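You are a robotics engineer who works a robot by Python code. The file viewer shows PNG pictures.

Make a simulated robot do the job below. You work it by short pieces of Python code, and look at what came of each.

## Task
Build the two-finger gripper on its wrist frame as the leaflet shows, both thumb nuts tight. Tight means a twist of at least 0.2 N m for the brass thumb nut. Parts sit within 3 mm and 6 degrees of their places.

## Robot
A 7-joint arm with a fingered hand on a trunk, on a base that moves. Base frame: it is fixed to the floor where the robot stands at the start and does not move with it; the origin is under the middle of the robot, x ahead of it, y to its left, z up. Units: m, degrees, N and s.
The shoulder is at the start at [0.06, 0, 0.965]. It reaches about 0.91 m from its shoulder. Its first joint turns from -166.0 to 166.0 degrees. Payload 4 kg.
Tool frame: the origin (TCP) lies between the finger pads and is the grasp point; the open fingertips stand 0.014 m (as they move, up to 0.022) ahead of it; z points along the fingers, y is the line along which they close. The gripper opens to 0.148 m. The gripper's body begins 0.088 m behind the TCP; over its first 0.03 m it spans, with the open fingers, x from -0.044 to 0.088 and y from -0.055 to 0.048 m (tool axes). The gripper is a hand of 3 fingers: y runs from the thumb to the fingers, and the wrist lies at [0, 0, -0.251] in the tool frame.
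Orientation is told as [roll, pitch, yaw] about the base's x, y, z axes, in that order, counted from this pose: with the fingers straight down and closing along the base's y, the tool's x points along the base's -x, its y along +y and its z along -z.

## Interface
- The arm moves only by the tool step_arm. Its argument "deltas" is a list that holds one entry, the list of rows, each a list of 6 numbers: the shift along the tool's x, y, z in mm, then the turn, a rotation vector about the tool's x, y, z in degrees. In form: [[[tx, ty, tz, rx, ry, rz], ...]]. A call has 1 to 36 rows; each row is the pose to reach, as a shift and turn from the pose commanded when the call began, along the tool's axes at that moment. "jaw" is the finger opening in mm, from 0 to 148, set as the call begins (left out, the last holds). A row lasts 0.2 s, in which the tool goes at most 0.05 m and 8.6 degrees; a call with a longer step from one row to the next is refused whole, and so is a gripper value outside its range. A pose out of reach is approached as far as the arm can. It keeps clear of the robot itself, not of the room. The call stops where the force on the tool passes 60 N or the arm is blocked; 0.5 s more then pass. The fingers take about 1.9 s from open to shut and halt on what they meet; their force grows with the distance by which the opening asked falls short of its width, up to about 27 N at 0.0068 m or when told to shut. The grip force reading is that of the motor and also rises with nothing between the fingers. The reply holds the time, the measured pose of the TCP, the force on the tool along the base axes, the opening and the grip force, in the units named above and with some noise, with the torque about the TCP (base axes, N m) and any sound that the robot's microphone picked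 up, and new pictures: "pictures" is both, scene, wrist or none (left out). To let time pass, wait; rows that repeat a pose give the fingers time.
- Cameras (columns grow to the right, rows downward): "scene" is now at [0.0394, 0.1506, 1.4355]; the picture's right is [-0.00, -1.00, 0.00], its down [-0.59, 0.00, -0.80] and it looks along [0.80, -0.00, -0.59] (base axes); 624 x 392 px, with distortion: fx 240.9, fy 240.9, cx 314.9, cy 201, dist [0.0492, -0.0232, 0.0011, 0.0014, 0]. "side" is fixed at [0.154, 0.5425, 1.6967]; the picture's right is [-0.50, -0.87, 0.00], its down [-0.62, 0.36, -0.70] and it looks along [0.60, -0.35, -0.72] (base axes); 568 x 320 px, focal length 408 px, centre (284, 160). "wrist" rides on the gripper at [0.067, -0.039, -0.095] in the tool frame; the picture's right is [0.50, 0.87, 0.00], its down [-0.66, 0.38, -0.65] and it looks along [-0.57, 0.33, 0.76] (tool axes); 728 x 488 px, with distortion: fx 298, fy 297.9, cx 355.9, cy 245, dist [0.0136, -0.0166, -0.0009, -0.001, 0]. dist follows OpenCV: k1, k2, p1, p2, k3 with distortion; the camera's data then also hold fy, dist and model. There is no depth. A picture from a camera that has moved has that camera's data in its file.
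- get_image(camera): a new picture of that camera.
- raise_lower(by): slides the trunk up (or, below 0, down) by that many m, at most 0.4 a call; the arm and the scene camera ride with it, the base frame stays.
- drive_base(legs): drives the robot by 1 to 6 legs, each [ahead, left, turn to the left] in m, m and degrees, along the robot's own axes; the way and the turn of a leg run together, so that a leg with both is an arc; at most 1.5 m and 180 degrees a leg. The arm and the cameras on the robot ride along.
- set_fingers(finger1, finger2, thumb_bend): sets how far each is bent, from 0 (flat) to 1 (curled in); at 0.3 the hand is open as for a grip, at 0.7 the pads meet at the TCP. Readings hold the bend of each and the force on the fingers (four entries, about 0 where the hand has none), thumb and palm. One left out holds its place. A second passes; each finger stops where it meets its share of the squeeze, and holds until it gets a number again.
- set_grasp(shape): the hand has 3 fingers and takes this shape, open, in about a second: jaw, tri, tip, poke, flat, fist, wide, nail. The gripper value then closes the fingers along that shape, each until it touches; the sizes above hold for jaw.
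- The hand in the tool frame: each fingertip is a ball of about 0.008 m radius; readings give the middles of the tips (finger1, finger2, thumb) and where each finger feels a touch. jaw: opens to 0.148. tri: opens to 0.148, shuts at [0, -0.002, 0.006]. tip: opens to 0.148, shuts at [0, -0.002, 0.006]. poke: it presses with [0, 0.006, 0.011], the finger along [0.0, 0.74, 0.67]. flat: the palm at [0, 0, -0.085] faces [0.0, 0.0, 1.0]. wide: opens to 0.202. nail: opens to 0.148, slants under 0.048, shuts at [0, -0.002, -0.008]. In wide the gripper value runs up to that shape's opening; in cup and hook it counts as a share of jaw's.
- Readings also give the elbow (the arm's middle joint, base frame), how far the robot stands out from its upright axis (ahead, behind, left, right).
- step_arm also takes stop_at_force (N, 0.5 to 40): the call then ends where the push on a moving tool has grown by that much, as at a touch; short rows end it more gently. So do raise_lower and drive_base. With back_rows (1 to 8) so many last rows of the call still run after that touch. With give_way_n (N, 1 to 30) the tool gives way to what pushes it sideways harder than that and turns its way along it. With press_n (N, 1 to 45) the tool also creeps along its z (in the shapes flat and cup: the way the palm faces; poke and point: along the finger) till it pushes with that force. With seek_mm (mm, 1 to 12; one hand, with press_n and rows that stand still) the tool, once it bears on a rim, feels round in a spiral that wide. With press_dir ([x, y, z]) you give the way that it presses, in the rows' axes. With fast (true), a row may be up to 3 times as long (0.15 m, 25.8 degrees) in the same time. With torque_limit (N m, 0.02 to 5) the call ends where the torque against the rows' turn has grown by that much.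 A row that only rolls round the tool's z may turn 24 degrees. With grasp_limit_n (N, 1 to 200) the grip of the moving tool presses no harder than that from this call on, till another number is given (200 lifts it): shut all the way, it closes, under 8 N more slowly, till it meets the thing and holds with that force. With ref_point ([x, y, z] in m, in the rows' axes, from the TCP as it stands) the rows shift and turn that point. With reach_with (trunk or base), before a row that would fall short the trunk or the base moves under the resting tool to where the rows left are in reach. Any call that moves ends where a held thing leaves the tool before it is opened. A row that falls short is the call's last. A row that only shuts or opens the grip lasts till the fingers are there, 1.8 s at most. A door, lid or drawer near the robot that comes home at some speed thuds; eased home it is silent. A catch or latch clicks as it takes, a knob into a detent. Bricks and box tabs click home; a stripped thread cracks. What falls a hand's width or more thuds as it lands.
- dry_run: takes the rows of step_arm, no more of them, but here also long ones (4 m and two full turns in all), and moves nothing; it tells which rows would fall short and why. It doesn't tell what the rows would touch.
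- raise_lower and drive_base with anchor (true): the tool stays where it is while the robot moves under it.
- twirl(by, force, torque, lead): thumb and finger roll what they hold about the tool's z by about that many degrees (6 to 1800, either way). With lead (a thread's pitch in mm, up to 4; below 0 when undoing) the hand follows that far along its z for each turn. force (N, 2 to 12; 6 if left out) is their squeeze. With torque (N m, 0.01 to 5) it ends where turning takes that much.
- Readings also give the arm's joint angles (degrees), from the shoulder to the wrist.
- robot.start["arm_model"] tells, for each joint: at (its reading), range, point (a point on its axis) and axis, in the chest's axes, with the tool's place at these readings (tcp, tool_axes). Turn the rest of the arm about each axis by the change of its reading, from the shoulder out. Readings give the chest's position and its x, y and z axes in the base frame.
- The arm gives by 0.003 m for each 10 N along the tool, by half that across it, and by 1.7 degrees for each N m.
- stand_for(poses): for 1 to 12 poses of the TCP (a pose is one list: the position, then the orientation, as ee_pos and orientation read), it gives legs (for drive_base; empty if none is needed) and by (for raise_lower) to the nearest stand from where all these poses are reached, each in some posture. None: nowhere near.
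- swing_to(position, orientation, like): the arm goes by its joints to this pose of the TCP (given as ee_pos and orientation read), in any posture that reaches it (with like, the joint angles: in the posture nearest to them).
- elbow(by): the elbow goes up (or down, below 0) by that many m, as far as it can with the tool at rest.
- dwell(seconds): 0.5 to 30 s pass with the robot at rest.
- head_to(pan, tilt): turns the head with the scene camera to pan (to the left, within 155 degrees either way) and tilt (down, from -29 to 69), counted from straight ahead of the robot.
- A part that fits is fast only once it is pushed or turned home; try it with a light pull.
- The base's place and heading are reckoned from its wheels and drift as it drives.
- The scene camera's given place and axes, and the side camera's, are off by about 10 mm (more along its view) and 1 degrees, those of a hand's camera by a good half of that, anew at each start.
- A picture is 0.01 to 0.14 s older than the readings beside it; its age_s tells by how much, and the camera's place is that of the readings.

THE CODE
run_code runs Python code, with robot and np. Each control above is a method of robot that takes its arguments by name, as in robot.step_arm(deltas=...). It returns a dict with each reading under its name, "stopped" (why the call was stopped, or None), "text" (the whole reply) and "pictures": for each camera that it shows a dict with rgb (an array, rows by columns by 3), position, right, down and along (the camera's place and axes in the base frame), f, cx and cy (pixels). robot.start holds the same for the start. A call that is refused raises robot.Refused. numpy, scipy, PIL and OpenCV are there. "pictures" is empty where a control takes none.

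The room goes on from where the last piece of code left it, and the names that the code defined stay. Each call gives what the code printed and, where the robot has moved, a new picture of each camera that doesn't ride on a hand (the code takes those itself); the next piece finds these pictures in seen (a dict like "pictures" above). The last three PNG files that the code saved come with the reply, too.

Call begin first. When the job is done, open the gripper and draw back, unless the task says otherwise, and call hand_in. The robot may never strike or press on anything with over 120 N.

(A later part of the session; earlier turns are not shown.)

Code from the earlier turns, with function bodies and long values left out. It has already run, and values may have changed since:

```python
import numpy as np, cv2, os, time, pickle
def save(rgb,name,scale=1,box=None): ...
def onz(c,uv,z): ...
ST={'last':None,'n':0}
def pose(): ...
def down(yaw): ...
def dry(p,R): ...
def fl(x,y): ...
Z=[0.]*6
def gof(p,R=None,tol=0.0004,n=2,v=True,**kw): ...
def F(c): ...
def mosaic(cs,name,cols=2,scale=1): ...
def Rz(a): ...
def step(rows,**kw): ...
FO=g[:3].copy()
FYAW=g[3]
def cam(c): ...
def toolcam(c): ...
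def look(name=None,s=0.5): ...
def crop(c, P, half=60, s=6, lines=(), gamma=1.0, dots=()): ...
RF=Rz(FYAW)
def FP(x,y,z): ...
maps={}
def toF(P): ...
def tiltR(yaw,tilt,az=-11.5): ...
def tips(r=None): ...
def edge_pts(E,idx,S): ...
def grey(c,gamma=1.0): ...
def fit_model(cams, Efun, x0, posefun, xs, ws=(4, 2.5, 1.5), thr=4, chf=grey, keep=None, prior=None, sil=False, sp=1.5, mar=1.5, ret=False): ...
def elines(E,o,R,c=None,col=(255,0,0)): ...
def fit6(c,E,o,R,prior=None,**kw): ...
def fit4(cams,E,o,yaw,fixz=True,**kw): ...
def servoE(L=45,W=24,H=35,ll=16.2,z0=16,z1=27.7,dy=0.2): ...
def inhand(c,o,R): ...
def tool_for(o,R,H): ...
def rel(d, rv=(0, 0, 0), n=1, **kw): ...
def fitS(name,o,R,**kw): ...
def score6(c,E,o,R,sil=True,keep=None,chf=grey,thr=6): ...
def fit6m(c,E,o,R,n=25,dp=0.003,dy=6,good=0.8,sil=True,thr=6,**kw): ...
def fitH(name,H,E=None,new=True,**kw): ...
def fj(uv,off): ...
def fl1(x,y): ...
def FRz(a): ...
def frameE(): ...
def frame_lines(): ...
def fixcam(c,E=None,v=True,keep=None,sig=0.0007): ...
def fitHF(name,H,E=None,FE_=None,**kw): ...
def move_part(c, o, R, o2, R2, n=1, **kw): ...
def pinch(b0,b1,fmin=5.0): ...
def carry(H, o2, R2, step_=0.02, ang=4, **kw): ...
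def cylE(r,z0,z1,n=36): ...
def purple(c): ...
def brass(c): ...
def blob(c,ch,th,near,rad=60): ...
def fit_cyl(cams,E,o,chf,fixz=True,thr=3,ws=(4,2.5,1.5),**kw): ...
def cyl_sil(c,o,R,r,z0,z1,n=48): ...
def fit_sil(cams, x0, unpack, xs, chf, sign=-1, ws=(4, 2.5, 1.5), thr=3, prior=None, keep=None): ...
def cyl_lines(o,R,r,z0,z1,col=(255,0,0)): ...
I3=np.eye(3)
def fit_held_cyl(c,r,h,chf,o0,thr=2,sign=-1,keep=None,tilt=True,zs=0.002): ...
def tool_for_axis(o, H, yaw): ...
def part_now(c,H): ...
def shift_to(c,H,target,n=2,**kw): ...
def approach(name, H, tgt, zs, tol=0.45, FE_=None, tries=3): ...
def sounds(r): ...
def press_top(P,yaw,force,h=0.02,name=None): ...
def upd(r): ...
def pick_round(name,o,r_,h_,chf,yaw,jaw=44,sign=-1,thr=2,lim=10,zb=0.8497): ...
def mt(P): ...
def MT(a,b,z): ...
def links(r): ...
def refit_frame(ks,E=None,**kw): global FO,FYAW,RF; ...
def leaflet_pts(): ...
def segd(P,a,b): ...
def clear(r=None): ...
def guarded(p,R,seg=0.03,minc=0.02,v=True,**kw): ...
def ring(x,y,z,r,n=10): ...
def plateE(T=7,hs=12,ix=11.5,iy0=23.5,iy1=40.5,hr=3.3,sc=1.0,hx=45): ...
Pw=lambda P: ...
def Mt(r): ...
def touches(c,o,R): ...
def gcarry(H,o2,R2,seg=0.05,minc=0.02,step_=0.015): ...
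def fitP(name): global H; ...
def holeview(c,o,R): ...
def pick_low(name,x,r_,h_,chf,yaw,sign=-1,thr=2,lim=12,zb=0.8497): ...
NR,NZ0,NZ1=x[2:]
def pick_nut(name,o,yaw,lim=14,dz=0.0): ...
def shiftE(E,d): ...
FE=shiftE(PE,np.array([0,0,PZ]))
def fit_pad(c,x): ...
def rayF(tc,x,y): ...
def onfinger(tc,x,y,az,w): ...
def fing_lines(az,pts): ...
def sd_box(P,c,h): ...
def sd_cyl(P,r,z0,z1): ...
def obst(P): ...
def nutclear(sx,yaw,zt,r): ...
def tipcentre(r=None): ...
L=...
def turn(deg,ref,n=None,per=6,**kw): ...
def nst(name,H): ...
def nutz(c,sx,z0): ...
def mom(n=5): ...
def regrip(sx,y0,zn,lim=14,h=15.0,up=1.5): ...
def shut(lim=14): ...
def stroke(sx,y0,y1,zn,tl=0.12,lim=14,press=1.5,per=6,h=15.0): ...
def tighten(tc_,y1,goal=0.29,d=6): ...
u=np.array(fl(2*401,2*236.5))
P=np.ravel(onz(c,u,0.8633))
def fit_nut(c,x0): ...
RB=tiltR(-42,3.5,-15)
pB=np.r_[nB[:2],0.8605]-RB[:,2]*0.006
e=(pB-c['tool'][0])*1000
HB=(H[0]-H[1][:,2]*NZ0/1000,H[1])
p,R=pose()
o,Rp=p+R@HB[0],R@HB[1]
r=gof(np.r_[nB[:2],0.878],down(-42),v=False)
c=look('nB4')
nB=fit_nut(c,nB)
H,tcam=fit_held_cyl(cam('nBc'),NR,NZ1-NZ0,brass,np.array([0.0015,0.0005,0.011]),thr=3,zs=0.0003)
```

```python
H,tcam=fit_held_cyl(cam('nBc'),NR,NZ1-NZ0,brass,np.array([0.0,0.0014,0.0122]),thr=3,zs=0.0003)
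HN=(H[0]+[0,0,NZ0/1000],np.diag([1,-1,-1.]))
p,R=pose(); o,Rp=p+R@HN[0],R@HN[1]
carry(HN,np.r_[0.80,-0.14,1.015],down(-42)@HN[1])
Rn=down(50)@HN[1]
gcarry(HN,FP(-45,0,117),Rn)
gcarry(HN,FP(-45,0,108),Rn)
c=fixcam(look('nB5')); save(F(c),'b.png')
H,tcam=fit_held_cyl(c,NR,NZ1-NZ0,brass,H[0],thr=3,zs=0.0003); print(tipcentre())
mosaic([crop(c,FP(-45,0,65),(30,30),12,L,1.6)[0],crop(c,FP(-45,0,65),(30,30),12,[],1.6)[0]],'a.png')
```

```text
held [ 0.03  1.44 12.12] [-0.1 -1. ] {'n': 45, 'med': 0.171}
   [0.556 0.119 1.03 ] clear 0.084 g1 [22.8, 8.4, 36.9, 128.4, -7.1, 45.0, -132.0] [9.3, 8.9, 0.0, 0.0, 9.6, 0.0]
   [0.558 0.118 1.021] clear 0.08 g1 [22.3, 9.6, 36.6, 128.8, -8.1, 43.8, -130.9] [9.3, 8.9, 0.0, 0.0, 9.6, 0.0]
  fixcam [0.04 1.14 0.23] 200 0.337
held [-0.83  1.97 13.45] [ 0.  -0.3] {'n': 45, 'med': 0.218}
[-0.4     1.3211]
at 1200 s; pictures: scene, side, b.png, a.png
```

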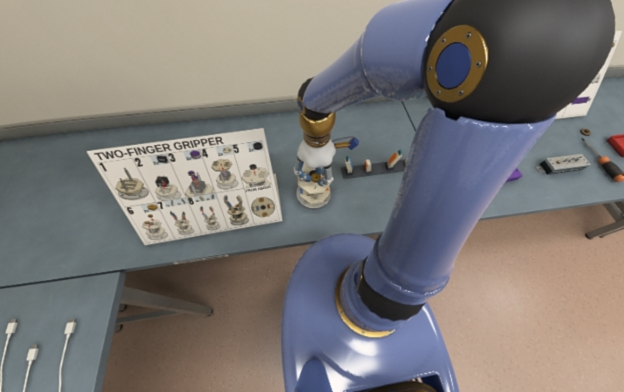

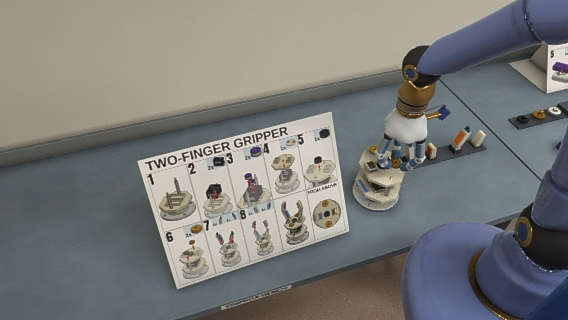

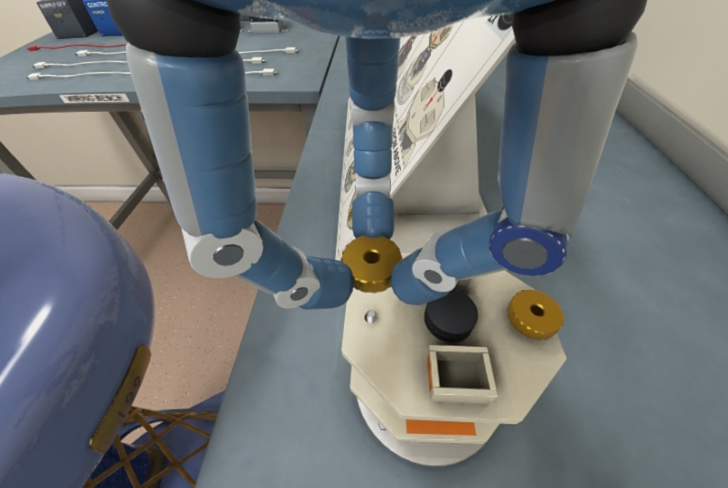

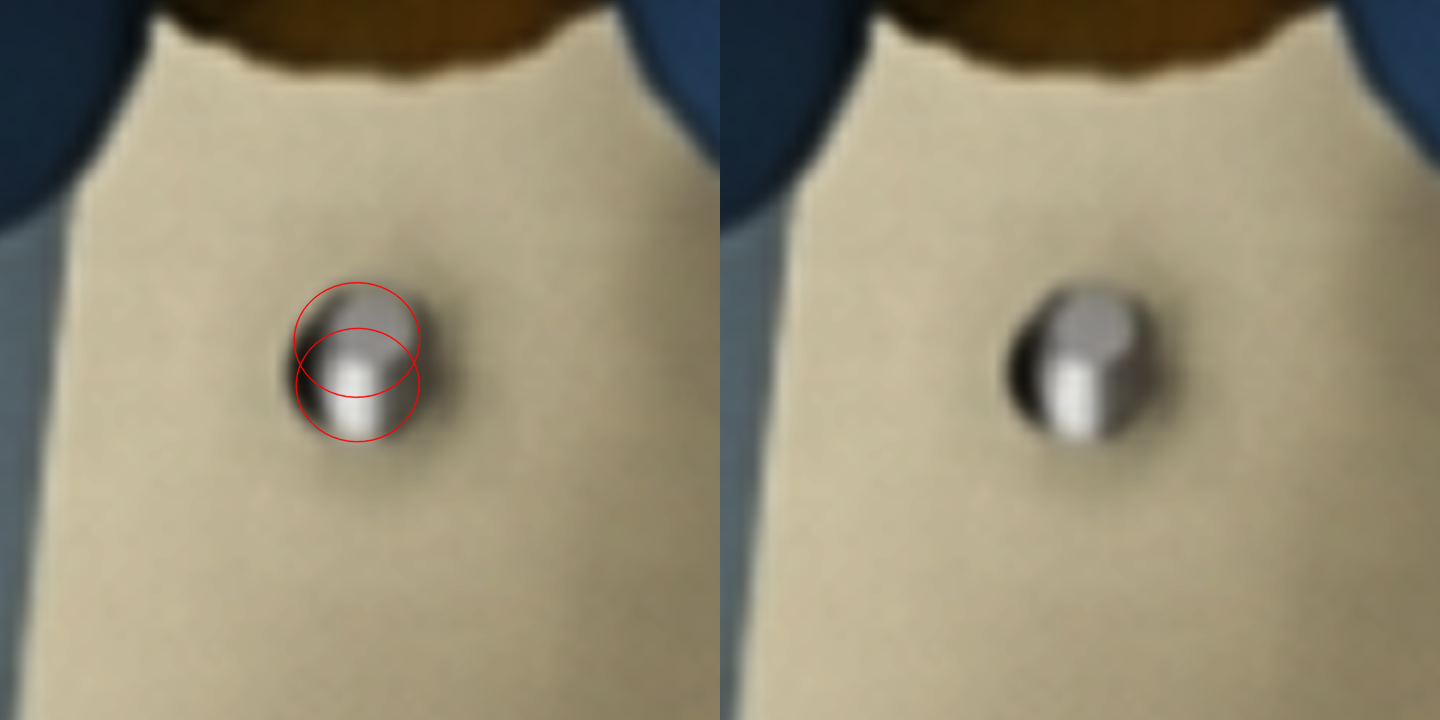

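```python
for k in ['pd3','pd7','nA4','nA20','st','nB5']:
    o,yaw,info=fit4([cam(k)],FE,FO,FYAW,fixz=False,thr=10,sil=True,ws=(4,2.5,1.5)); print(k,(RF.T@(o-FO)*1000).round(2),round(yaw-FYAW,2),info['n'],round(info['med'],3))
```

```text
pd3 [ 0.19 -0.29 -0.34] -0.03 216 0.114
pd7 [ 0.62 -0.65  0.24] -0.46 265 0.087
nA4 [ 0.26 -1.28  0.2 ] -0.6 235 0.096
nA20 [-0.34 -0.63 -0.25] -0.83 226 0.078
st [ 0.   -0.34 -0.21] -0.76 205 0.13
nB5 [ 0.31 -1.13 -0.17] -0.82 194 0.091
at 1200 s; pictures: none, as the robot has not moved
```

```python
FO=FO+RF@np.array([0.1,-0.7,-0.15])/1000; FYAW-=0.8; RF=Rz(FYAW)
c=fixcam(cam('nB5'))
im,mp_=crop(c,FP(-45,0,68.4),(30,30),12,cyl_lines(FP(-44.4,0,68.3),RF,2.2,0,0.1),1.6); maps[0]=mp_
c4=fixcam(cam('nA4'))
im2,mp2=crop(c4,FP(-45,0,68.4),(30,30),12,cyl_lines(FP(-44.4,0,68.3),RF,2.2,0,0.1),1.6); maps[1]=mp2
mosaic([im,im2],'a.png')
```

```text
fixcam [-0.12  0.47  0.02] 197 0.091
  fixcam [-0.04  0.6  -0.33] 241 0.145
at 1200 s; pictures: a.png
```

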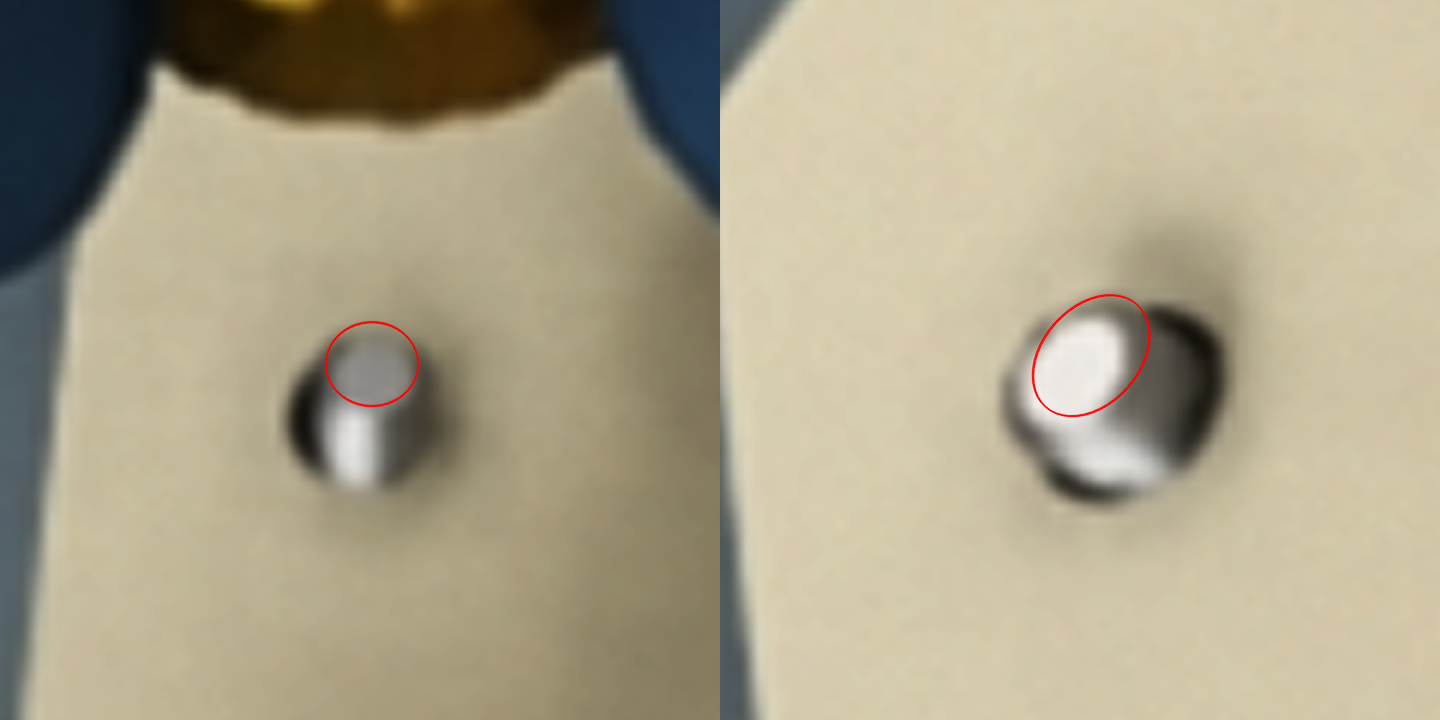

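```python
HN=(np.array([-0.35,1.65,17.2])/1000,np.diag([1,-1,-1.]))
c=approach('nB6',HN,(-44.4,-0.15),[85,71.5])
print(ST['last']['orientation'])
r=rel([0,0,-9],n=9,stop_at_force=2.5); print(r['stopped'],r['finger forces'],tips())
r=step([Z]*5,press_n=3)
c=nst('nB7',HN); print(ST['last']['touch'])
H,tcam=fit_held_cyl(c,NR,NZ1-NZ0,brass,np.array([0.0,0.0015,0.0127]),thr=3,zs=0.0003)
save(crop(tcam,H[0],(110,85),6,cyl_lines(*H,NR,0,NZ1-NZ0),0.8)[0],'a.png')
```

```text
at [-43.93  -0.08 106.72] [-0.21, -0.17, -0.52]
  at [-45.07   0.65  86.48] [0.03, 0.01, -0.42]
  at [-43.99   0.28  71.11] [-0.12, 0.08, -0.36]
  at [-43.89  -0.56  71.37] [-0.01, -0.15, -0.34]
  at [-44.61  -0.26  71.28]
[0.1, 0.0, 49.9]
   >> 1209.2 ['stopped in row 7: the force on the tool changed by as much as was aske'] []
stopped in row 7: the force on the tool changed by as much as was asked; the commanded pose now lies on the row's line, as far along as the tool got [11.5, 10.7, 0.0, 0.0, 11.1, 0.0] (r18.7 a31 z5.1) (r19.3 a151 z5.0) (r17.0 a-90 z4.8)
  nut [-44.64  -0.42  66.23] ori [0.1, 0.0, 49.9] F [0.05, -0.96, 2.68] M [-0.05, 0.0, -0.01] ff [13.4, 12.2, 0.0, 0.0, 13.2, 0.1] clear 0.068
[[0.0111, 0.0072, 0.0051], [-0.0116, 0.0074, 0.005], [0.0004, -0.0123, 0.0043]]
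held [ 0.14  1.05 10.96] [0.8 0.1] {'n': 44, 'med': 0.157}
at 1211 s; pictures: scene, side, a.png
```

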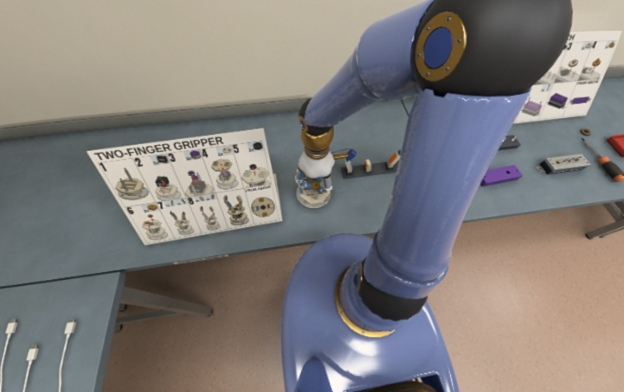

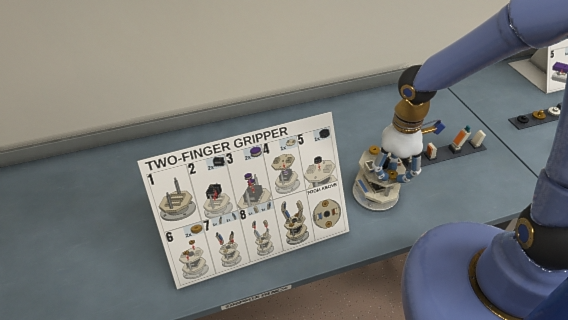

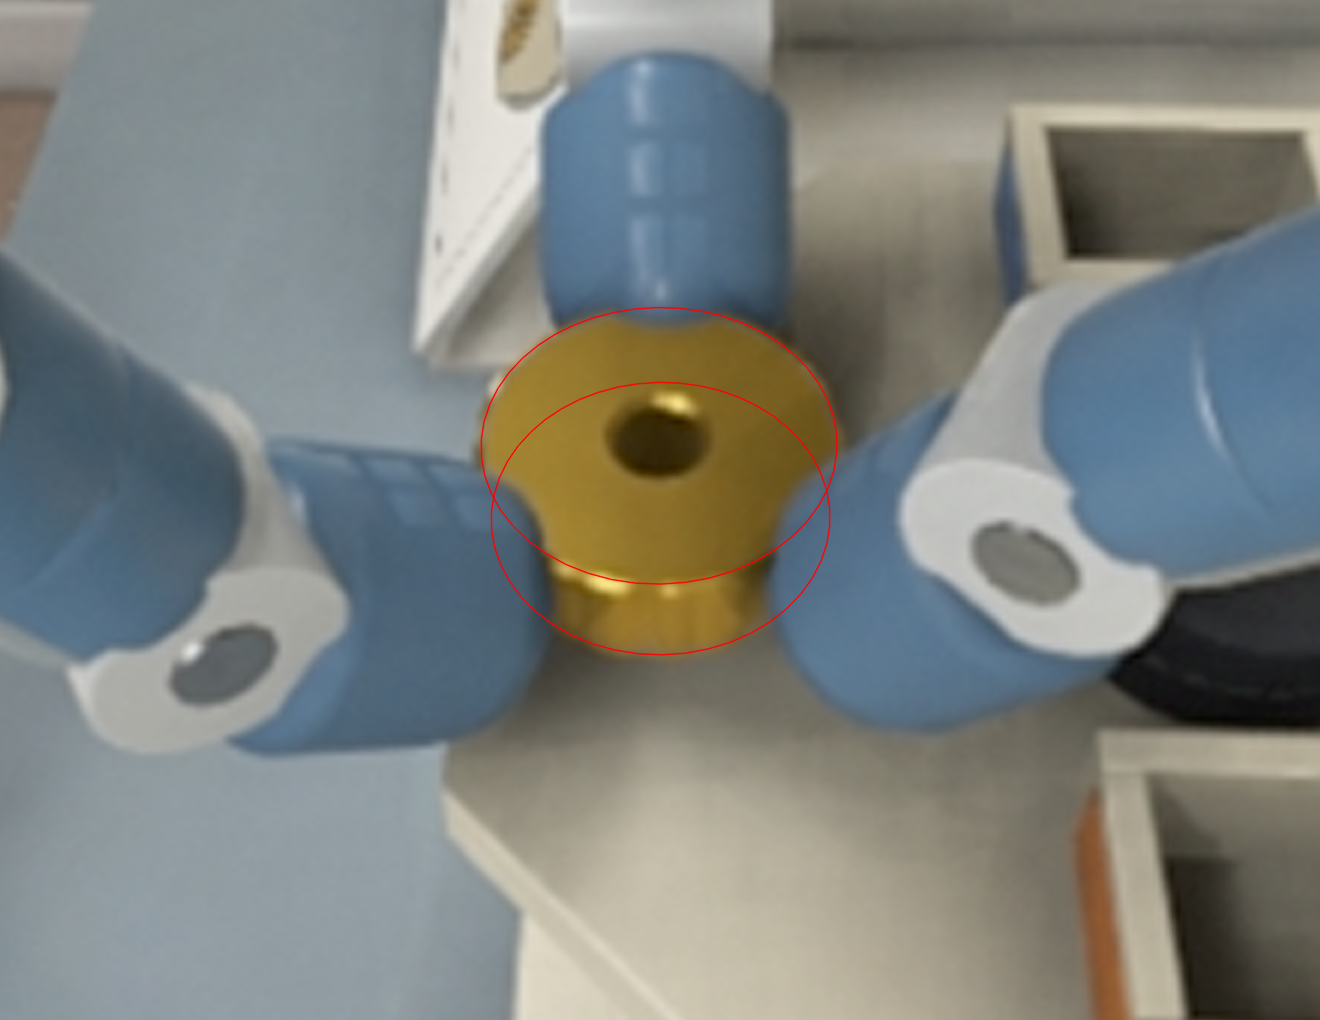

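```python
HN=(np.array([-0.1,1.2,16.2])/1000,np.diag([1,-1,-1.]))
for k in range(3):
    r=turn(32,HN[0],press_n=3,torque_limit=0.15); print(r['stopped'],r['moment']); c=nst('nB8',HN)
    if r['stopped']: break
r=rel([0,0,4.5],n=9,stop_at_force=5); print(r['stopped'],r['ft_force']); c=nst('nB9',HN)
H,tcam=fit_held_cyl(c,NR,NZ1-NZ0,brass,np.array([0.0,0.0015,0.0117]),thr=3,zs=0.0003)
save(crop(tcam,H[0],(110,85),6,cyl_lines(*H,NR,0,NZ1-NZ0),0.8)[0],'a.png')
```

```text
None [-0.04, 0.03, 0.02]
  nut [-44.19  -0.85  66.87] ori [0.0, -0.2, 18.0] F [-0.98, -0.47, 3.67] M [-0.02, 0.02, 0.04] ff [14.2, 12.4, 0.0, 0.1, 13.7, 0.0] clear 0.063
None [0.0, 0.05, 0.02]
  nut [-44.41  -0.78  66.63] ori [0.1, 0.2, -13.7] F [-2.56, 0.74, 3.47] M [-0.05, 0.03, 0.03] ff [13.7, 12.2, 0.1, 0.0, 13.3, 0.0] clear 0.083
None [0.02, 0.0, 0.03]
  nut [-44.53  -1.09  66.74] ori [0.1, 0.2, -46.1] F [-1.81, 2.21, 2.61] M [0.04, 0.02, 0.02] ff [14.4, 11.7, 0.0, 0.0, 13.1, 0.1] clear 0.085
   >> 1219.7 ['stopped in row 7: the force on the tool changed by as much as was aske'] []
stopped in row 7: the force on the tool changed by as much as was asked; the commanded pose now lies on the row's line, as far along as the tool got [-0.5, 0.6, -0.8]
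  nut [-44.48  -1.02  67.71] ori [0.0, 0.3, -45.9] F [-1.25, 2.21, -1.6] M [0.05, 0.02, 0.08] ff [10.9, 8.3, 0.0, 0.0, 8.5, 0.0] clear 0.086
held [ 0.62  1.43 11.69] [ 0.2 -0. ] {'n': 44, 'med': 0.111}
at 1220 s; pictures: scene, side, a.png
```

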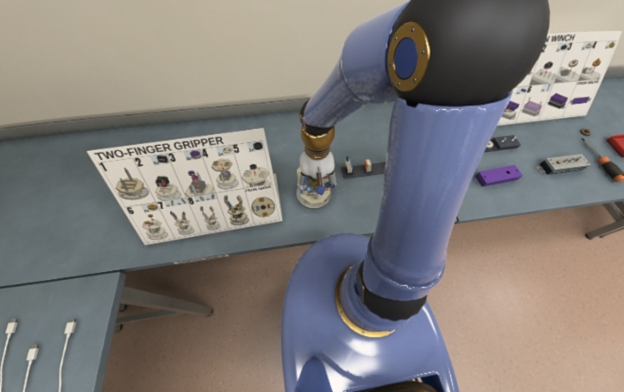

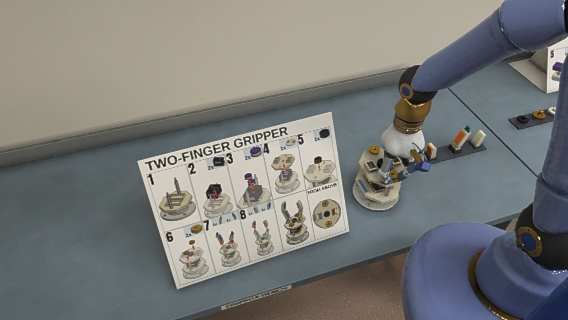

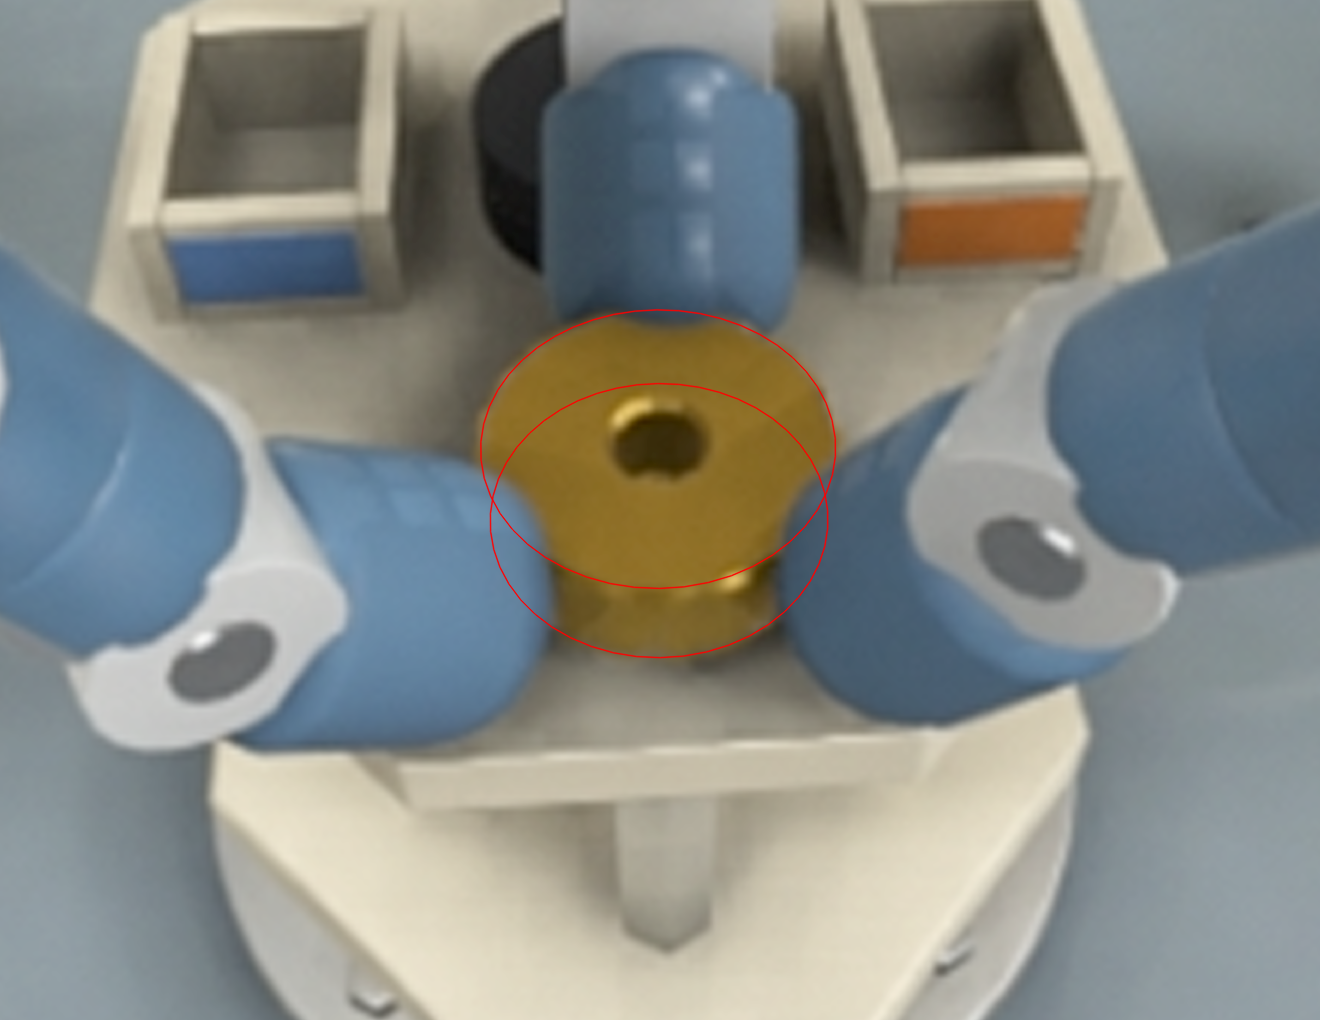

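```python
zn=67.0
r=step([Z,[0,0,-0.5,0,0,0],[0,0,-1.5,0,0,0],[0,0,-2,0,0,0]],jaw=30); print(r['finger forces'],r['ft_force'])
zn=regrip(-44.4,53,zn,up=0.01); tc_=shut(14); r=turn(50,tc_,press_n=1.5,torque_limit=0.12); print(r['moment'],r['stopped'])
for i in range(11):
    r,zn=stroke(-44.4,53,5,zn,h=15.2)
    if r['stopped']: break
save(F(cam('st')),'b.png')
```

```text
[0.1, 0.0, 0.0, 0.1, 0.0, 0.1] [0.6, 0.1, -1.1]
nut [-44.34  -1.08  67.76] e [ 0.5  0.6 -3.7] open f 0.1 [-0.02, -0.01, 0.01] None
nut [-44.39  -0.96  67.45] e [-0.9 -0.7  0.5] open f 0.1 | yaw 52.8 5.0 M [-0.02, 0.02, 0.01] F [-0.6, 0.8, 1.8] [9.3, 9.1, 0.0, 0.0, 8.8, 0.1] 
nut [-44.4   -0.94  67.3 ] e [-0.1  0.4 -0.1] open f 0.1 | yaw 52.6 5.3 M [-0.04, 0.03, 0.05] F [-0.7, 0.3, 1.6] [11.0, 9.6, 0.0, 0.0, 10.4, 0.0] 
nut [-44.37  -1.09  67.33] e [-0.3  0.1  0.2] open f 0.1 | yaw 52.8 5.1 M [0.0, 0.04, 0.02] F [-1.2, 0.0, 0.6] [10.0, 8.9, 0.0, 0.0, 9.6, 0.0] 
nut [-44.31  -1.04  67.23] e [-1.1  0.1  1. ] open f 0.1 | yaw 52.7 5.1 M [-0.02, 0.01, 0.0] F [-0.3, -0.5, 1.5] [8.9, 8.8, 0.0, 0.0, 9.2, 0.0] 
nut [-44.29  -1.03  67.13] e [-0.2 -0.7 -0.3] open f 0.1 | yaw 52.9 5.0 M [-0.06, 0.05, 0.02] F [-0.2, -0.5, 0.6] [13.4, 12.3, 0.0, 0.0, 14.7, 0.1] 
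nut [-44.38  -1.13  67.14] e [-1.3 -0.2 -0.8] open f 0.2 | yaw 52.7 5.0 M [-0.02, -0.04, 0.02] F [0.1, -0.7, 1.8] [12.8, 13.6, 0.0, 0.0, 14.6, 0.1] 
nut [-44.38  -1.1   66.92] e [-0.5 -0.4 -0.2] open f 0.1 | yaw 52.9 5.1 M [-0.03, 0.0, 0.07] F [-0.2, -0.8, 2.4] [9.4, 9.2, 0.1, 0.0, 8.9, 0.1] 
nut [-44.42  -1.05  66.71] e [-1.  -0.2 -0. ] open f 0.1 | yaw 52.8 4.8 M [-0.02, -0.02, 0.02] F [-0.7, -0.3, 1.5] [8.7, 8.3, 0.2, 0.1, 8.6, 0.0] 
nut [-44.39  -0.79  66.27] e [-0.2 -0.1 -0.1] open f 0.1 | yaw 52.9 5.0 M [-0.02, 0.04, 0.03] F [-0.5, -0.3, 0.5] [9.7, 9.3, 0.0, 0.0, 10.4, 0.0] 
nut [-44.44  -0.82  66.19] e [-0.9 -0.3  0.4] open f 0.1 | yaw 52.9 5.1 M [-0.03, -0.01, -0.02] F [0.8, -1.3, 0.3] [13.5, 13.1, 0.1, 0.0, 14.9, 0.1] 
nut [-44.38  -1.15  66.42] e [-1.   0.6  0.4] open f 0.1 | yaw 52.8 5.2 M [-0.01, -0.03, 0.02] F [-0.3, -0.2, 0.8] [12.6, 12.9, 0.2, 0.1, 14.1, 0.1]
at 1310 s; pictures: scene, side, b.png
```

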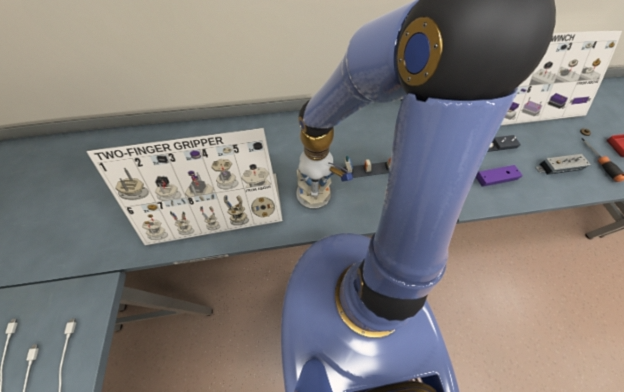

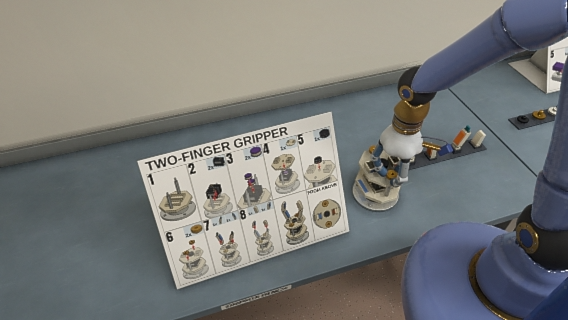

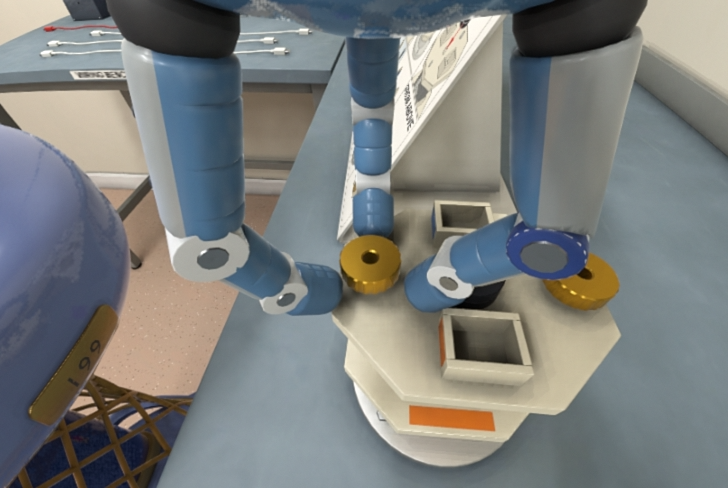

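```python
SY=-0.9
def nutz(c,sx,z0):
    P0=FP(sx,SY,z0+NZ0)
    x,info=fit_sil([c],P0,lambda y,j:(y[:3],I3,NR,0,NZ1-NZ0),[.001]*3,brass,thr=3,prior=lambda y:(y[:2]-P0[:2])/0.0002)
    return toF(x)-[0,0,NZ0],info
def regrip(sx,y0,zn,lim=14,h=15.0,up=1.5):
    r=step([Z,Z,[0,0,-up/2,0,0,0],[0,0,-up,0,0,0]],jaw=31)
    for k in range(3):
        ycur=ST['last']['orientation'][2]
        if abs(ycur-y0)<1.5: break
        n=max(3,int(np.ceil(abs(y0-ycur)/12)))
        r=step([[0,0,0,0,0,(ycur-y0)*i/n] for i in range(1,n+1)],ref_point=[0.0006,0.0008,0.0])
    c=fixcam(look('st'),v=False); o,info=nutz(c,sx,zn); fo=ST['last']['finger forces']
    if abs(o[2]-zn)<1.5: zn=0.5*(zn+o[2])
    pt,Rt=c['tool']; e=(FP(sx,SY,zn+h)-Rt@np.array([0.0005,0.0006,0])-pt)*1000
    if np.linalg.norm(e)>4: print('ERR',e); raise RuntimeError('off')
    if np.linalg.norm(e)>0.9: rel(e,n=2)
    print('nut',o.round(2),'e',e.round(1),'open f',max(fo),end=' ')
    return zn
for i in range(24):
    r,zn=stroke(-44.4,49,9,zn,h=15.3,per=5)
    if r['stopped'] or r['moment'][2]>0.11: break
save(F(cam('st')),'b.png')
```

```text
nut [-44.4   -0.93  65.98] e [-0.1 -0.6 -0.2] open f 0.1 | yaw 48.7 9.1 M [-0.01, 0.0, 0.0] F [1.1, -0.8, 1.2] [12.7, 12.6, 0.0, 0.1, 14.3, 0.0] 
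nut [-44.39  -0.93  65.97] e [-0.3 -0.8 -0.2] open f 0.2 | yaw 48.9 9.0 M [0.03, 0.02, 0.02] F [0.7, 0.4, 1.1] [12.2, 11.7, 0.0, 0.1, 12.6, 0.1] 
nut [-44.38  -0.93  65.85] e [-0.3 -0.2  0.6] open f 0.1 | yaw 48.8 8.8 M [-0.03, -0.02, 0.05] F [-0.2, -1.7, 1.6] [9.2, 9.3, 0.0, 0.0, 9.6, 0.0] 
nut [-44.42  -0.91  65.72] e [ 1.2 -0.2  0.7] open f 0.1 | yaw 49.1 9.3 M [-0.04, -0.03, 0.01] F [-0.1, -0.7, 2.8] [9.1, 9.0, 0.0, 0.1, 8.6, 0.0] 
nut [-44.44  -0.93  65.6 ] e [-0.1 -0.5 -0.8] open f 0.1 | yaw 48.7 9.0 M [-0.03, 0.03, 0.01] F [0.0, -0.3, 3.5] [13.6, 12.8, 0.0, 0.0, 14.8, 0.0] 
nut [-44.4   -0.92  65.54] e [-0.2 -0.4  1.6] open f 0.1 | yaw 48.8 9.1 M [-0.01, 0.03, 0.05] F [-0.5, 0.1, 2.1] [12.3, 12.5, 0.1, 0.0, 12.4, 0.0] 
nut [-44.46  -0.92  65.5 ] e [ 0.9 -0.9  1.4] open f 0.1 | yaw 49.0 8.8 M [-0.01, 0.02, 0.04] F [-2.3, 0.0, 1.8] [10.3, 8.8, 0.0, 0.0, 8.9, 0.0] 
nut [-44.4   -0.92  65.31] e [-1.1  0.3  1.2] open f 0.1 | yaw 49.0 9.2 M [-0.01, -0.03, 0.04] F [0.0, -0.6, 0.7] [9.3, 8.8, 0.0, 0.0, 8.2, 0.0] 
nut [-44.41  -0.89  65.28] e [-0.2 -0.7 -0.4] open f 0.1 | yaw 48.6 9.3 M [0.01, 0.01, 0.06] F [-0.4, -0.2, 1.5] [12.1, 11.4, 0.0, 0.0, 12.8, 0.0] 
nut [-44.39  -0.9   65.21] e [-0.  -1.1 -0.4] open f 0.1 | yaw 48.8 9.0 M [0.03, -0.01, 0.02] F [-0.7, 0.3, 3.0] [9.6, 9.6, 0.0, 0.0, 9.4, 0.0] 
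nut [-44.35  -0.9   65.09] e [-0.5 -0.9  1.1] open f 0.1 | yaw 48.7 9.1 M [-0.02, 0.01, 0.04] F [0.6, -0.1, 1.1] [10.3, 10.8, 0.0, 0.1, 9.0, 0.0] 
nut [-44.38  -0.91  64.89] e [ 1.  -0.2 -0.2] open f 0.1 | yaw 48.9 9.2 M [-0.01, 0.01, 0.03] F [-1.3, -1.4, 3.1] [13.7, 14.2, 0.0, 0.0, 12.1, 0.0] 
nut [-44.38  -0.92  64.73] e [1.1 0.  0.3] open f 0.1 | yaw 48.8 8.9 M [-0.05, 0.01, 0.05] F [-0.7, -0.1, 3.2] [12.5, 12.0, 0.0, 0.0, 12.2, 0.0] 
nut [-44.37  -0.93  64.65] e [-0.7  0.2  0.5] open f 0.1 | yaw 49.3 9.0 M [0.02, 0.01, 0.04] F [-0.4, -0.1, 1.8] [10.6, 9.5, 0.0, 0.0, 9.3, 0.0] 
nut [-44.39  -0.91  64.58] e [-0.9 -0.3  0.1] open f 0.1 | yaw 48.8 9.0 M [0.0, 0.07, 0.04] F [-1.5, -0.1, 1.2] [9.9, 9.3, 0.0, 0.0, 7.0, 0.0] 
nut [-44.39  -0.9   64.49] e [ 0.1 -0.1  0.8] open f 0.4 | yaw 48.8 9.3 M [-0.04, -0.07, 0.02] F [2.8, -2.0, 0.1] [11.2, 13.8, 0.0, 0.0, 15.8, 0.0] 
nut [-44.41  -0.89  64.36] e [ 1.2 -0.4  0.6] open f 0.2 | yaw 48.7 8.9 M [-0.02, 0.01, 0.03] F [0.7, -0.2, 0.3] [9.7, 9.6, 0.0, 0.0, 9.0, 0.1] 
nut [-44.42  -0.89  64.32] e [-0.1 -1.4  0.6] open f 0.1 | yaw 49.0 9.2 M [0.0, 0.01, 0.03] F [-0.4, 0.9, -0.2] [11.9, 12.0, 0.0, 0.1, 11.5, 0.1] 
nut [-44.41  -0.9   64.23] e [-0.5 -0.2 -1. ] open f 0.1 | yaw 48.7 9.4 M [-0.01, -0.04, 0.03] F [1.8, -2.2, 1.6] [8.0, 10.0, 0.0, 0.0, 8.8, 0.1] 
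nut [-44.4   -0.89  64.12] e [ 1.4  0.2 -0.3] open f 0.0 | yaw 48.5 9.2 M [0.01, 0.07, 0.02] F [-0.6, 0.4, 0.6] [9.5, 8.5, 0.0, 0.1, 7.5, 0.0] 
nut [-44.39  -0.91  64.12] e [-0.7  0.  -0.6] open f 0.0 | yaw 49.0 8.9 M [-0.03, 0.03, 0.01] F [-0.5, 0.2, 1.2] [11.9, 13.5, 0.0, 0.1, 13.9, 0.1] 
nut [-44.37  -0.9   63.97] e [0.5 0.3 0.5] open f 0.1 | yaw 48.8 9.1 M [-0.09, -0.01, 0.04] F [1.2, -0.6, 3.4] [12.2, 12.2, 0.0, 0.1, 13.5, 0.1] 
nut [-44.43  -0.92  63.78] e [ 0.8 -1.1  0.1] open f 0.7 | yaw 49.0 9.1 M [0.02, 0.04, 0.13] F [-1.9, 0.2, 1.8] [10.7, 11.8, 0.0, 0.1, 10.8, 0.1]
at 1487 s; pictures: scene, side, b.png
```

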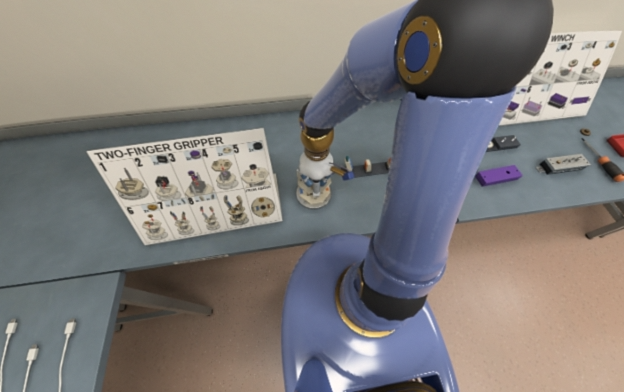

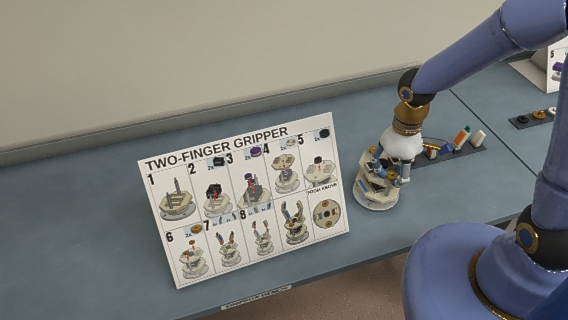

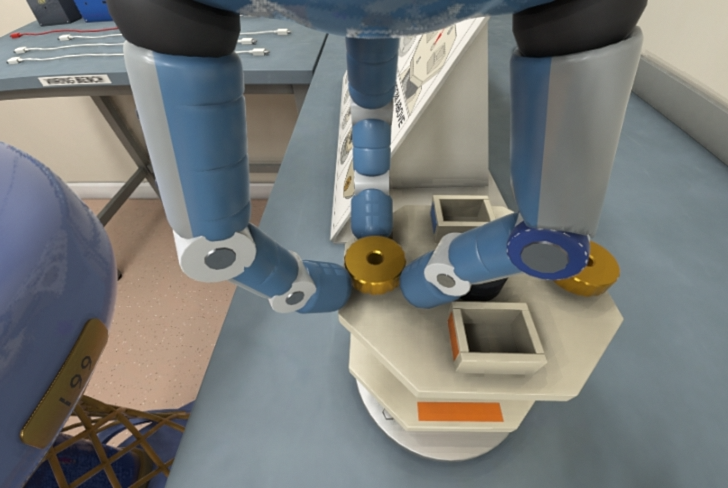

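```python
zn=regrip(-44.4,48,63.8,h=14.8); M0,F0=mom(8); print('base',M0,F0)
tc_=shut(22); print(tc_,ST['last']['finger forces'])
ok=tighten(tc_,12,goal=0.29); print(ok)
if not ok:
    r=turn(-2,tc_,n=2)
    zn=regrip(-44.4,48,zn,h=14.8); tc_=shut(22); print(tc_,ST['last']['finger forces'])
    ok=tighten(tc_,12,goal=0.29); print(ok)
M,Fo=mom(8); print((M-M0).round(3),Fo.round(2),ST['last']['touch'],ST['last']['finger forces'])
```

```text
nut [-44.38  -0.92  63.72] e [-0.  -0.4 -0.8] open f 1.7 base [0.0088 0.0112 0.0113] [-0.9413  1.1275  0.4275]
[-0.0007  0.0041] [16.0, 18.5, 0.0, 0.0, 20.0, 0.1]
42.3 [-0.049 -0.044  0.154] [ 2.9 -5.4  0.5] [18.5, 20.3, 0.1, 0.0, 21.3, 0.0] 
36.5 [-0.021 -0.036  0.106] [ 3.3 -4.9 -0.1] [17.2, 21.3, 0.1, 0.0, 19.0, 0.1] 
30.3 [-0.009 -0.024  0.159] [ 3.5 -4.8 -0.3] [18.0, 21.5, 0.0, 0.0, 18.6, 0.1] 
24.2 [-0.041 -0.036  0.129] [ 3.5 -4.9  0.1] [16.5, 21.8, 0.0, 0.0, 17.9, 0.0] 
18.2 [-0.064 -0.001  0.024] [ 5.  -1.9 -0. ] [15.6, 19.2, 0.0, 0.0, 22.4, 0.1] 
12.0 [-0.094 -0.021  0.084] [ 8.2  0.9 -0.1] [14.6, 18.3, 0.1, 0.1, 25.4, 0.0] 
False
nut [-44.41  -0.9   63.64] e [ 1.2  0.4 -1.4] open f 3.6 [-0.0005  0.0011] [11.4, 12.5, 0.0, 0.1, 11.4, 0.0]
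42.0 [-0.014 -0.066  0.109] [ 2.8  1.3 -0. ] [17.0, 18.8, 0.0, 0.0, 18.2, 0.0] 
36.4 [-0.016 -0.019  0.186] [-0.5 -0.2 -0.2] [18.7, 19.0, 0.1, 0.1, 17.9, 0.0] 
30.6 [-0.019 -0.029  0.201] [ 2.  -2.1  0.3] [17.4, 19.9, 0.0, 0.0, 20.5, 0.1] 
24.5 [-0.019 -0.006  0.214] [ 0.3 -0.5  0. ] [17.5, 19.7, 0.1, 0.0, 18.7, 0.0] 
18.2 [-0.029 -0.024  0.244] [ 2.5 -1.5 -0.1] [17.4, 19.9, 0.0, 0.1, 20.3, 0.0] 
12.6 [-0.006  0.011  0.254] [-0.2 -0.8 -0. ] [18.7, 19.8, 0.0, 0.0, 19.3, 0.0] 
False
[0.009 0.011 0.279] [-0.3  -0.34  0.01] [[0.011, 0.0074, 0.0049], [-0.0119, 0.0072, 0.0049], [0.0014, -0.0123, 0.0045]] [18.5, 19.9, 0.0, 0.0, 18.8, 0.0]
at 1544 s; pictures: scene, side
```

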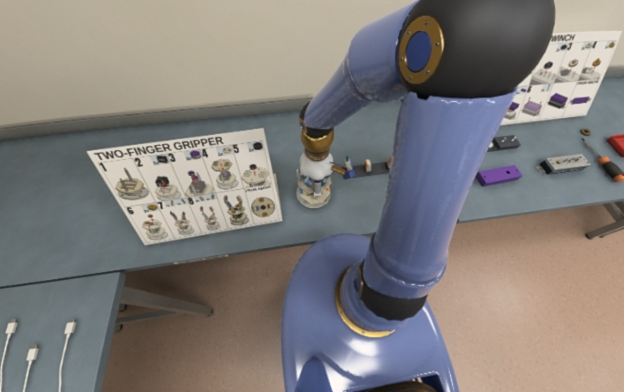

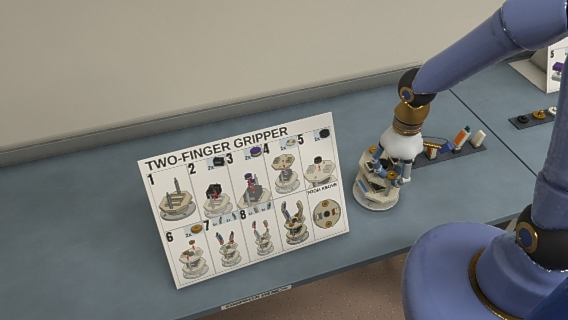

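```python
r=turn(-2.5,tc_,n=2)
zn=regrip(-44.4,38,63.6,h=14.8); M0,F0=mom(8); print('base',M0,F0,ST['last']['finger forces'])
tc_=shut(22); print(tc_,ST['last']['finger forces'])
ok=tighten(tc_,15,goal=0.29,d=5); print(ok)
M,Fo=mom(8); print((M-M0).round(3),Fo.round(2),ST['last']['touch'],ST['last']['finger forces'])
```

```text
nut [-44.42  -0.9   63.78] e [ 1.1 -0.2 -1.8] open f 0.9 base [ 0.0013 -0.0012  0.0012] [-0.4738 -0.1313 -0.1188] [1.7, 1.0, 0.0, 0.1, 0.9, 0.0]
[-0.0002  0.0008] [18.3, 16.0, 0.0, 0.1, 15.0, 0.0]
33.3 [-0.009 -0.019  0.049] [ 2.2 -1.3 -0.1] [18.0, 16.5, 0.0, 0.0, 18.6, 0.0] 
28.1 [ 0.011 -0.031  0.019] [1.2 1.5 0.1] [16.7, 16.9, 0.0, 0.1, 16.6, 0.0] 
23.4 [-0.014  0.001  0.134] [ 0.3 -0.3  0.1] [17.0, 16.7, 0.0, 0.0, 17.6, 0.0] 
18.5 [0.014 0.001 0.204] [-0.8 -0.   0.1] [17.5, 17.2, 0.1, 0.0, 17.0, 0.0] 
False
[0.019 0.01  0.24 ] [-0.79  0.   -0.03] [[0.0106, 0.007, 0.0045], [-0.0121, 0.0067, 0.004], [-0.0004, -0.0126, 0.0028]] [17.7, 17.5, 0.0, 0.0, 17.1, 0.0]
at 1571 s; pictures: scene, side
```

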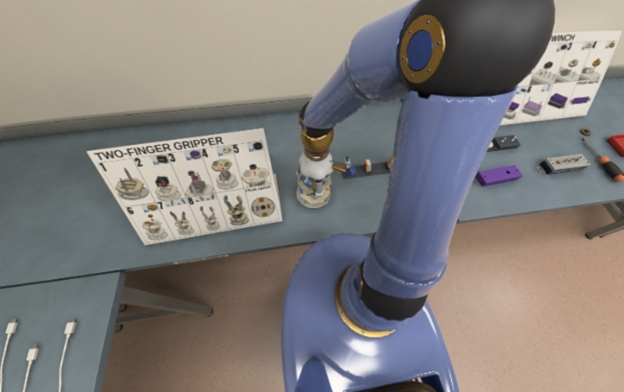

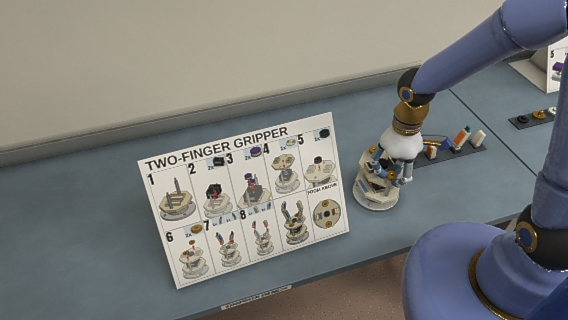

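```python
ok=tighten(tc_,9,goal=0.30,d=4); print(ok)
M,Fo=mom(8); print((M-M0).round(3),Fo.round(2),ST['last']['touch'],ST['last']['finger forces'])
c=look('tB'); save(crop(toolcam(c),np.array([0,0,0.008]),(110,85),6,[],0.8)[0],'a.png')
```

```text
14.7 [ 0.016 -0.021  0.271] [2.4 0.7 0.1] [16.8, 18.9, 0.1, 0.0, 17.4, 0.0] 
10.7 [-0.014  0.001  0.289] [ 2.  -1.3 -0.1] [16.7, 18.2, 0.0, 0.1, 19.1, 0.0] 
False
[-0.006 -0.008  0.275] [ 1.88 -1.17 -0.01] [[0.0103, 0.0074, 0.0037], [-0.012, 0.0054, 0.0043], [-0.0001, -0.0132, 0.0037]] [16.8, 18.4, 0.1, 0.0, 19.3, 0.0]
at 1582 s; pictures: scene, side, a.png
```

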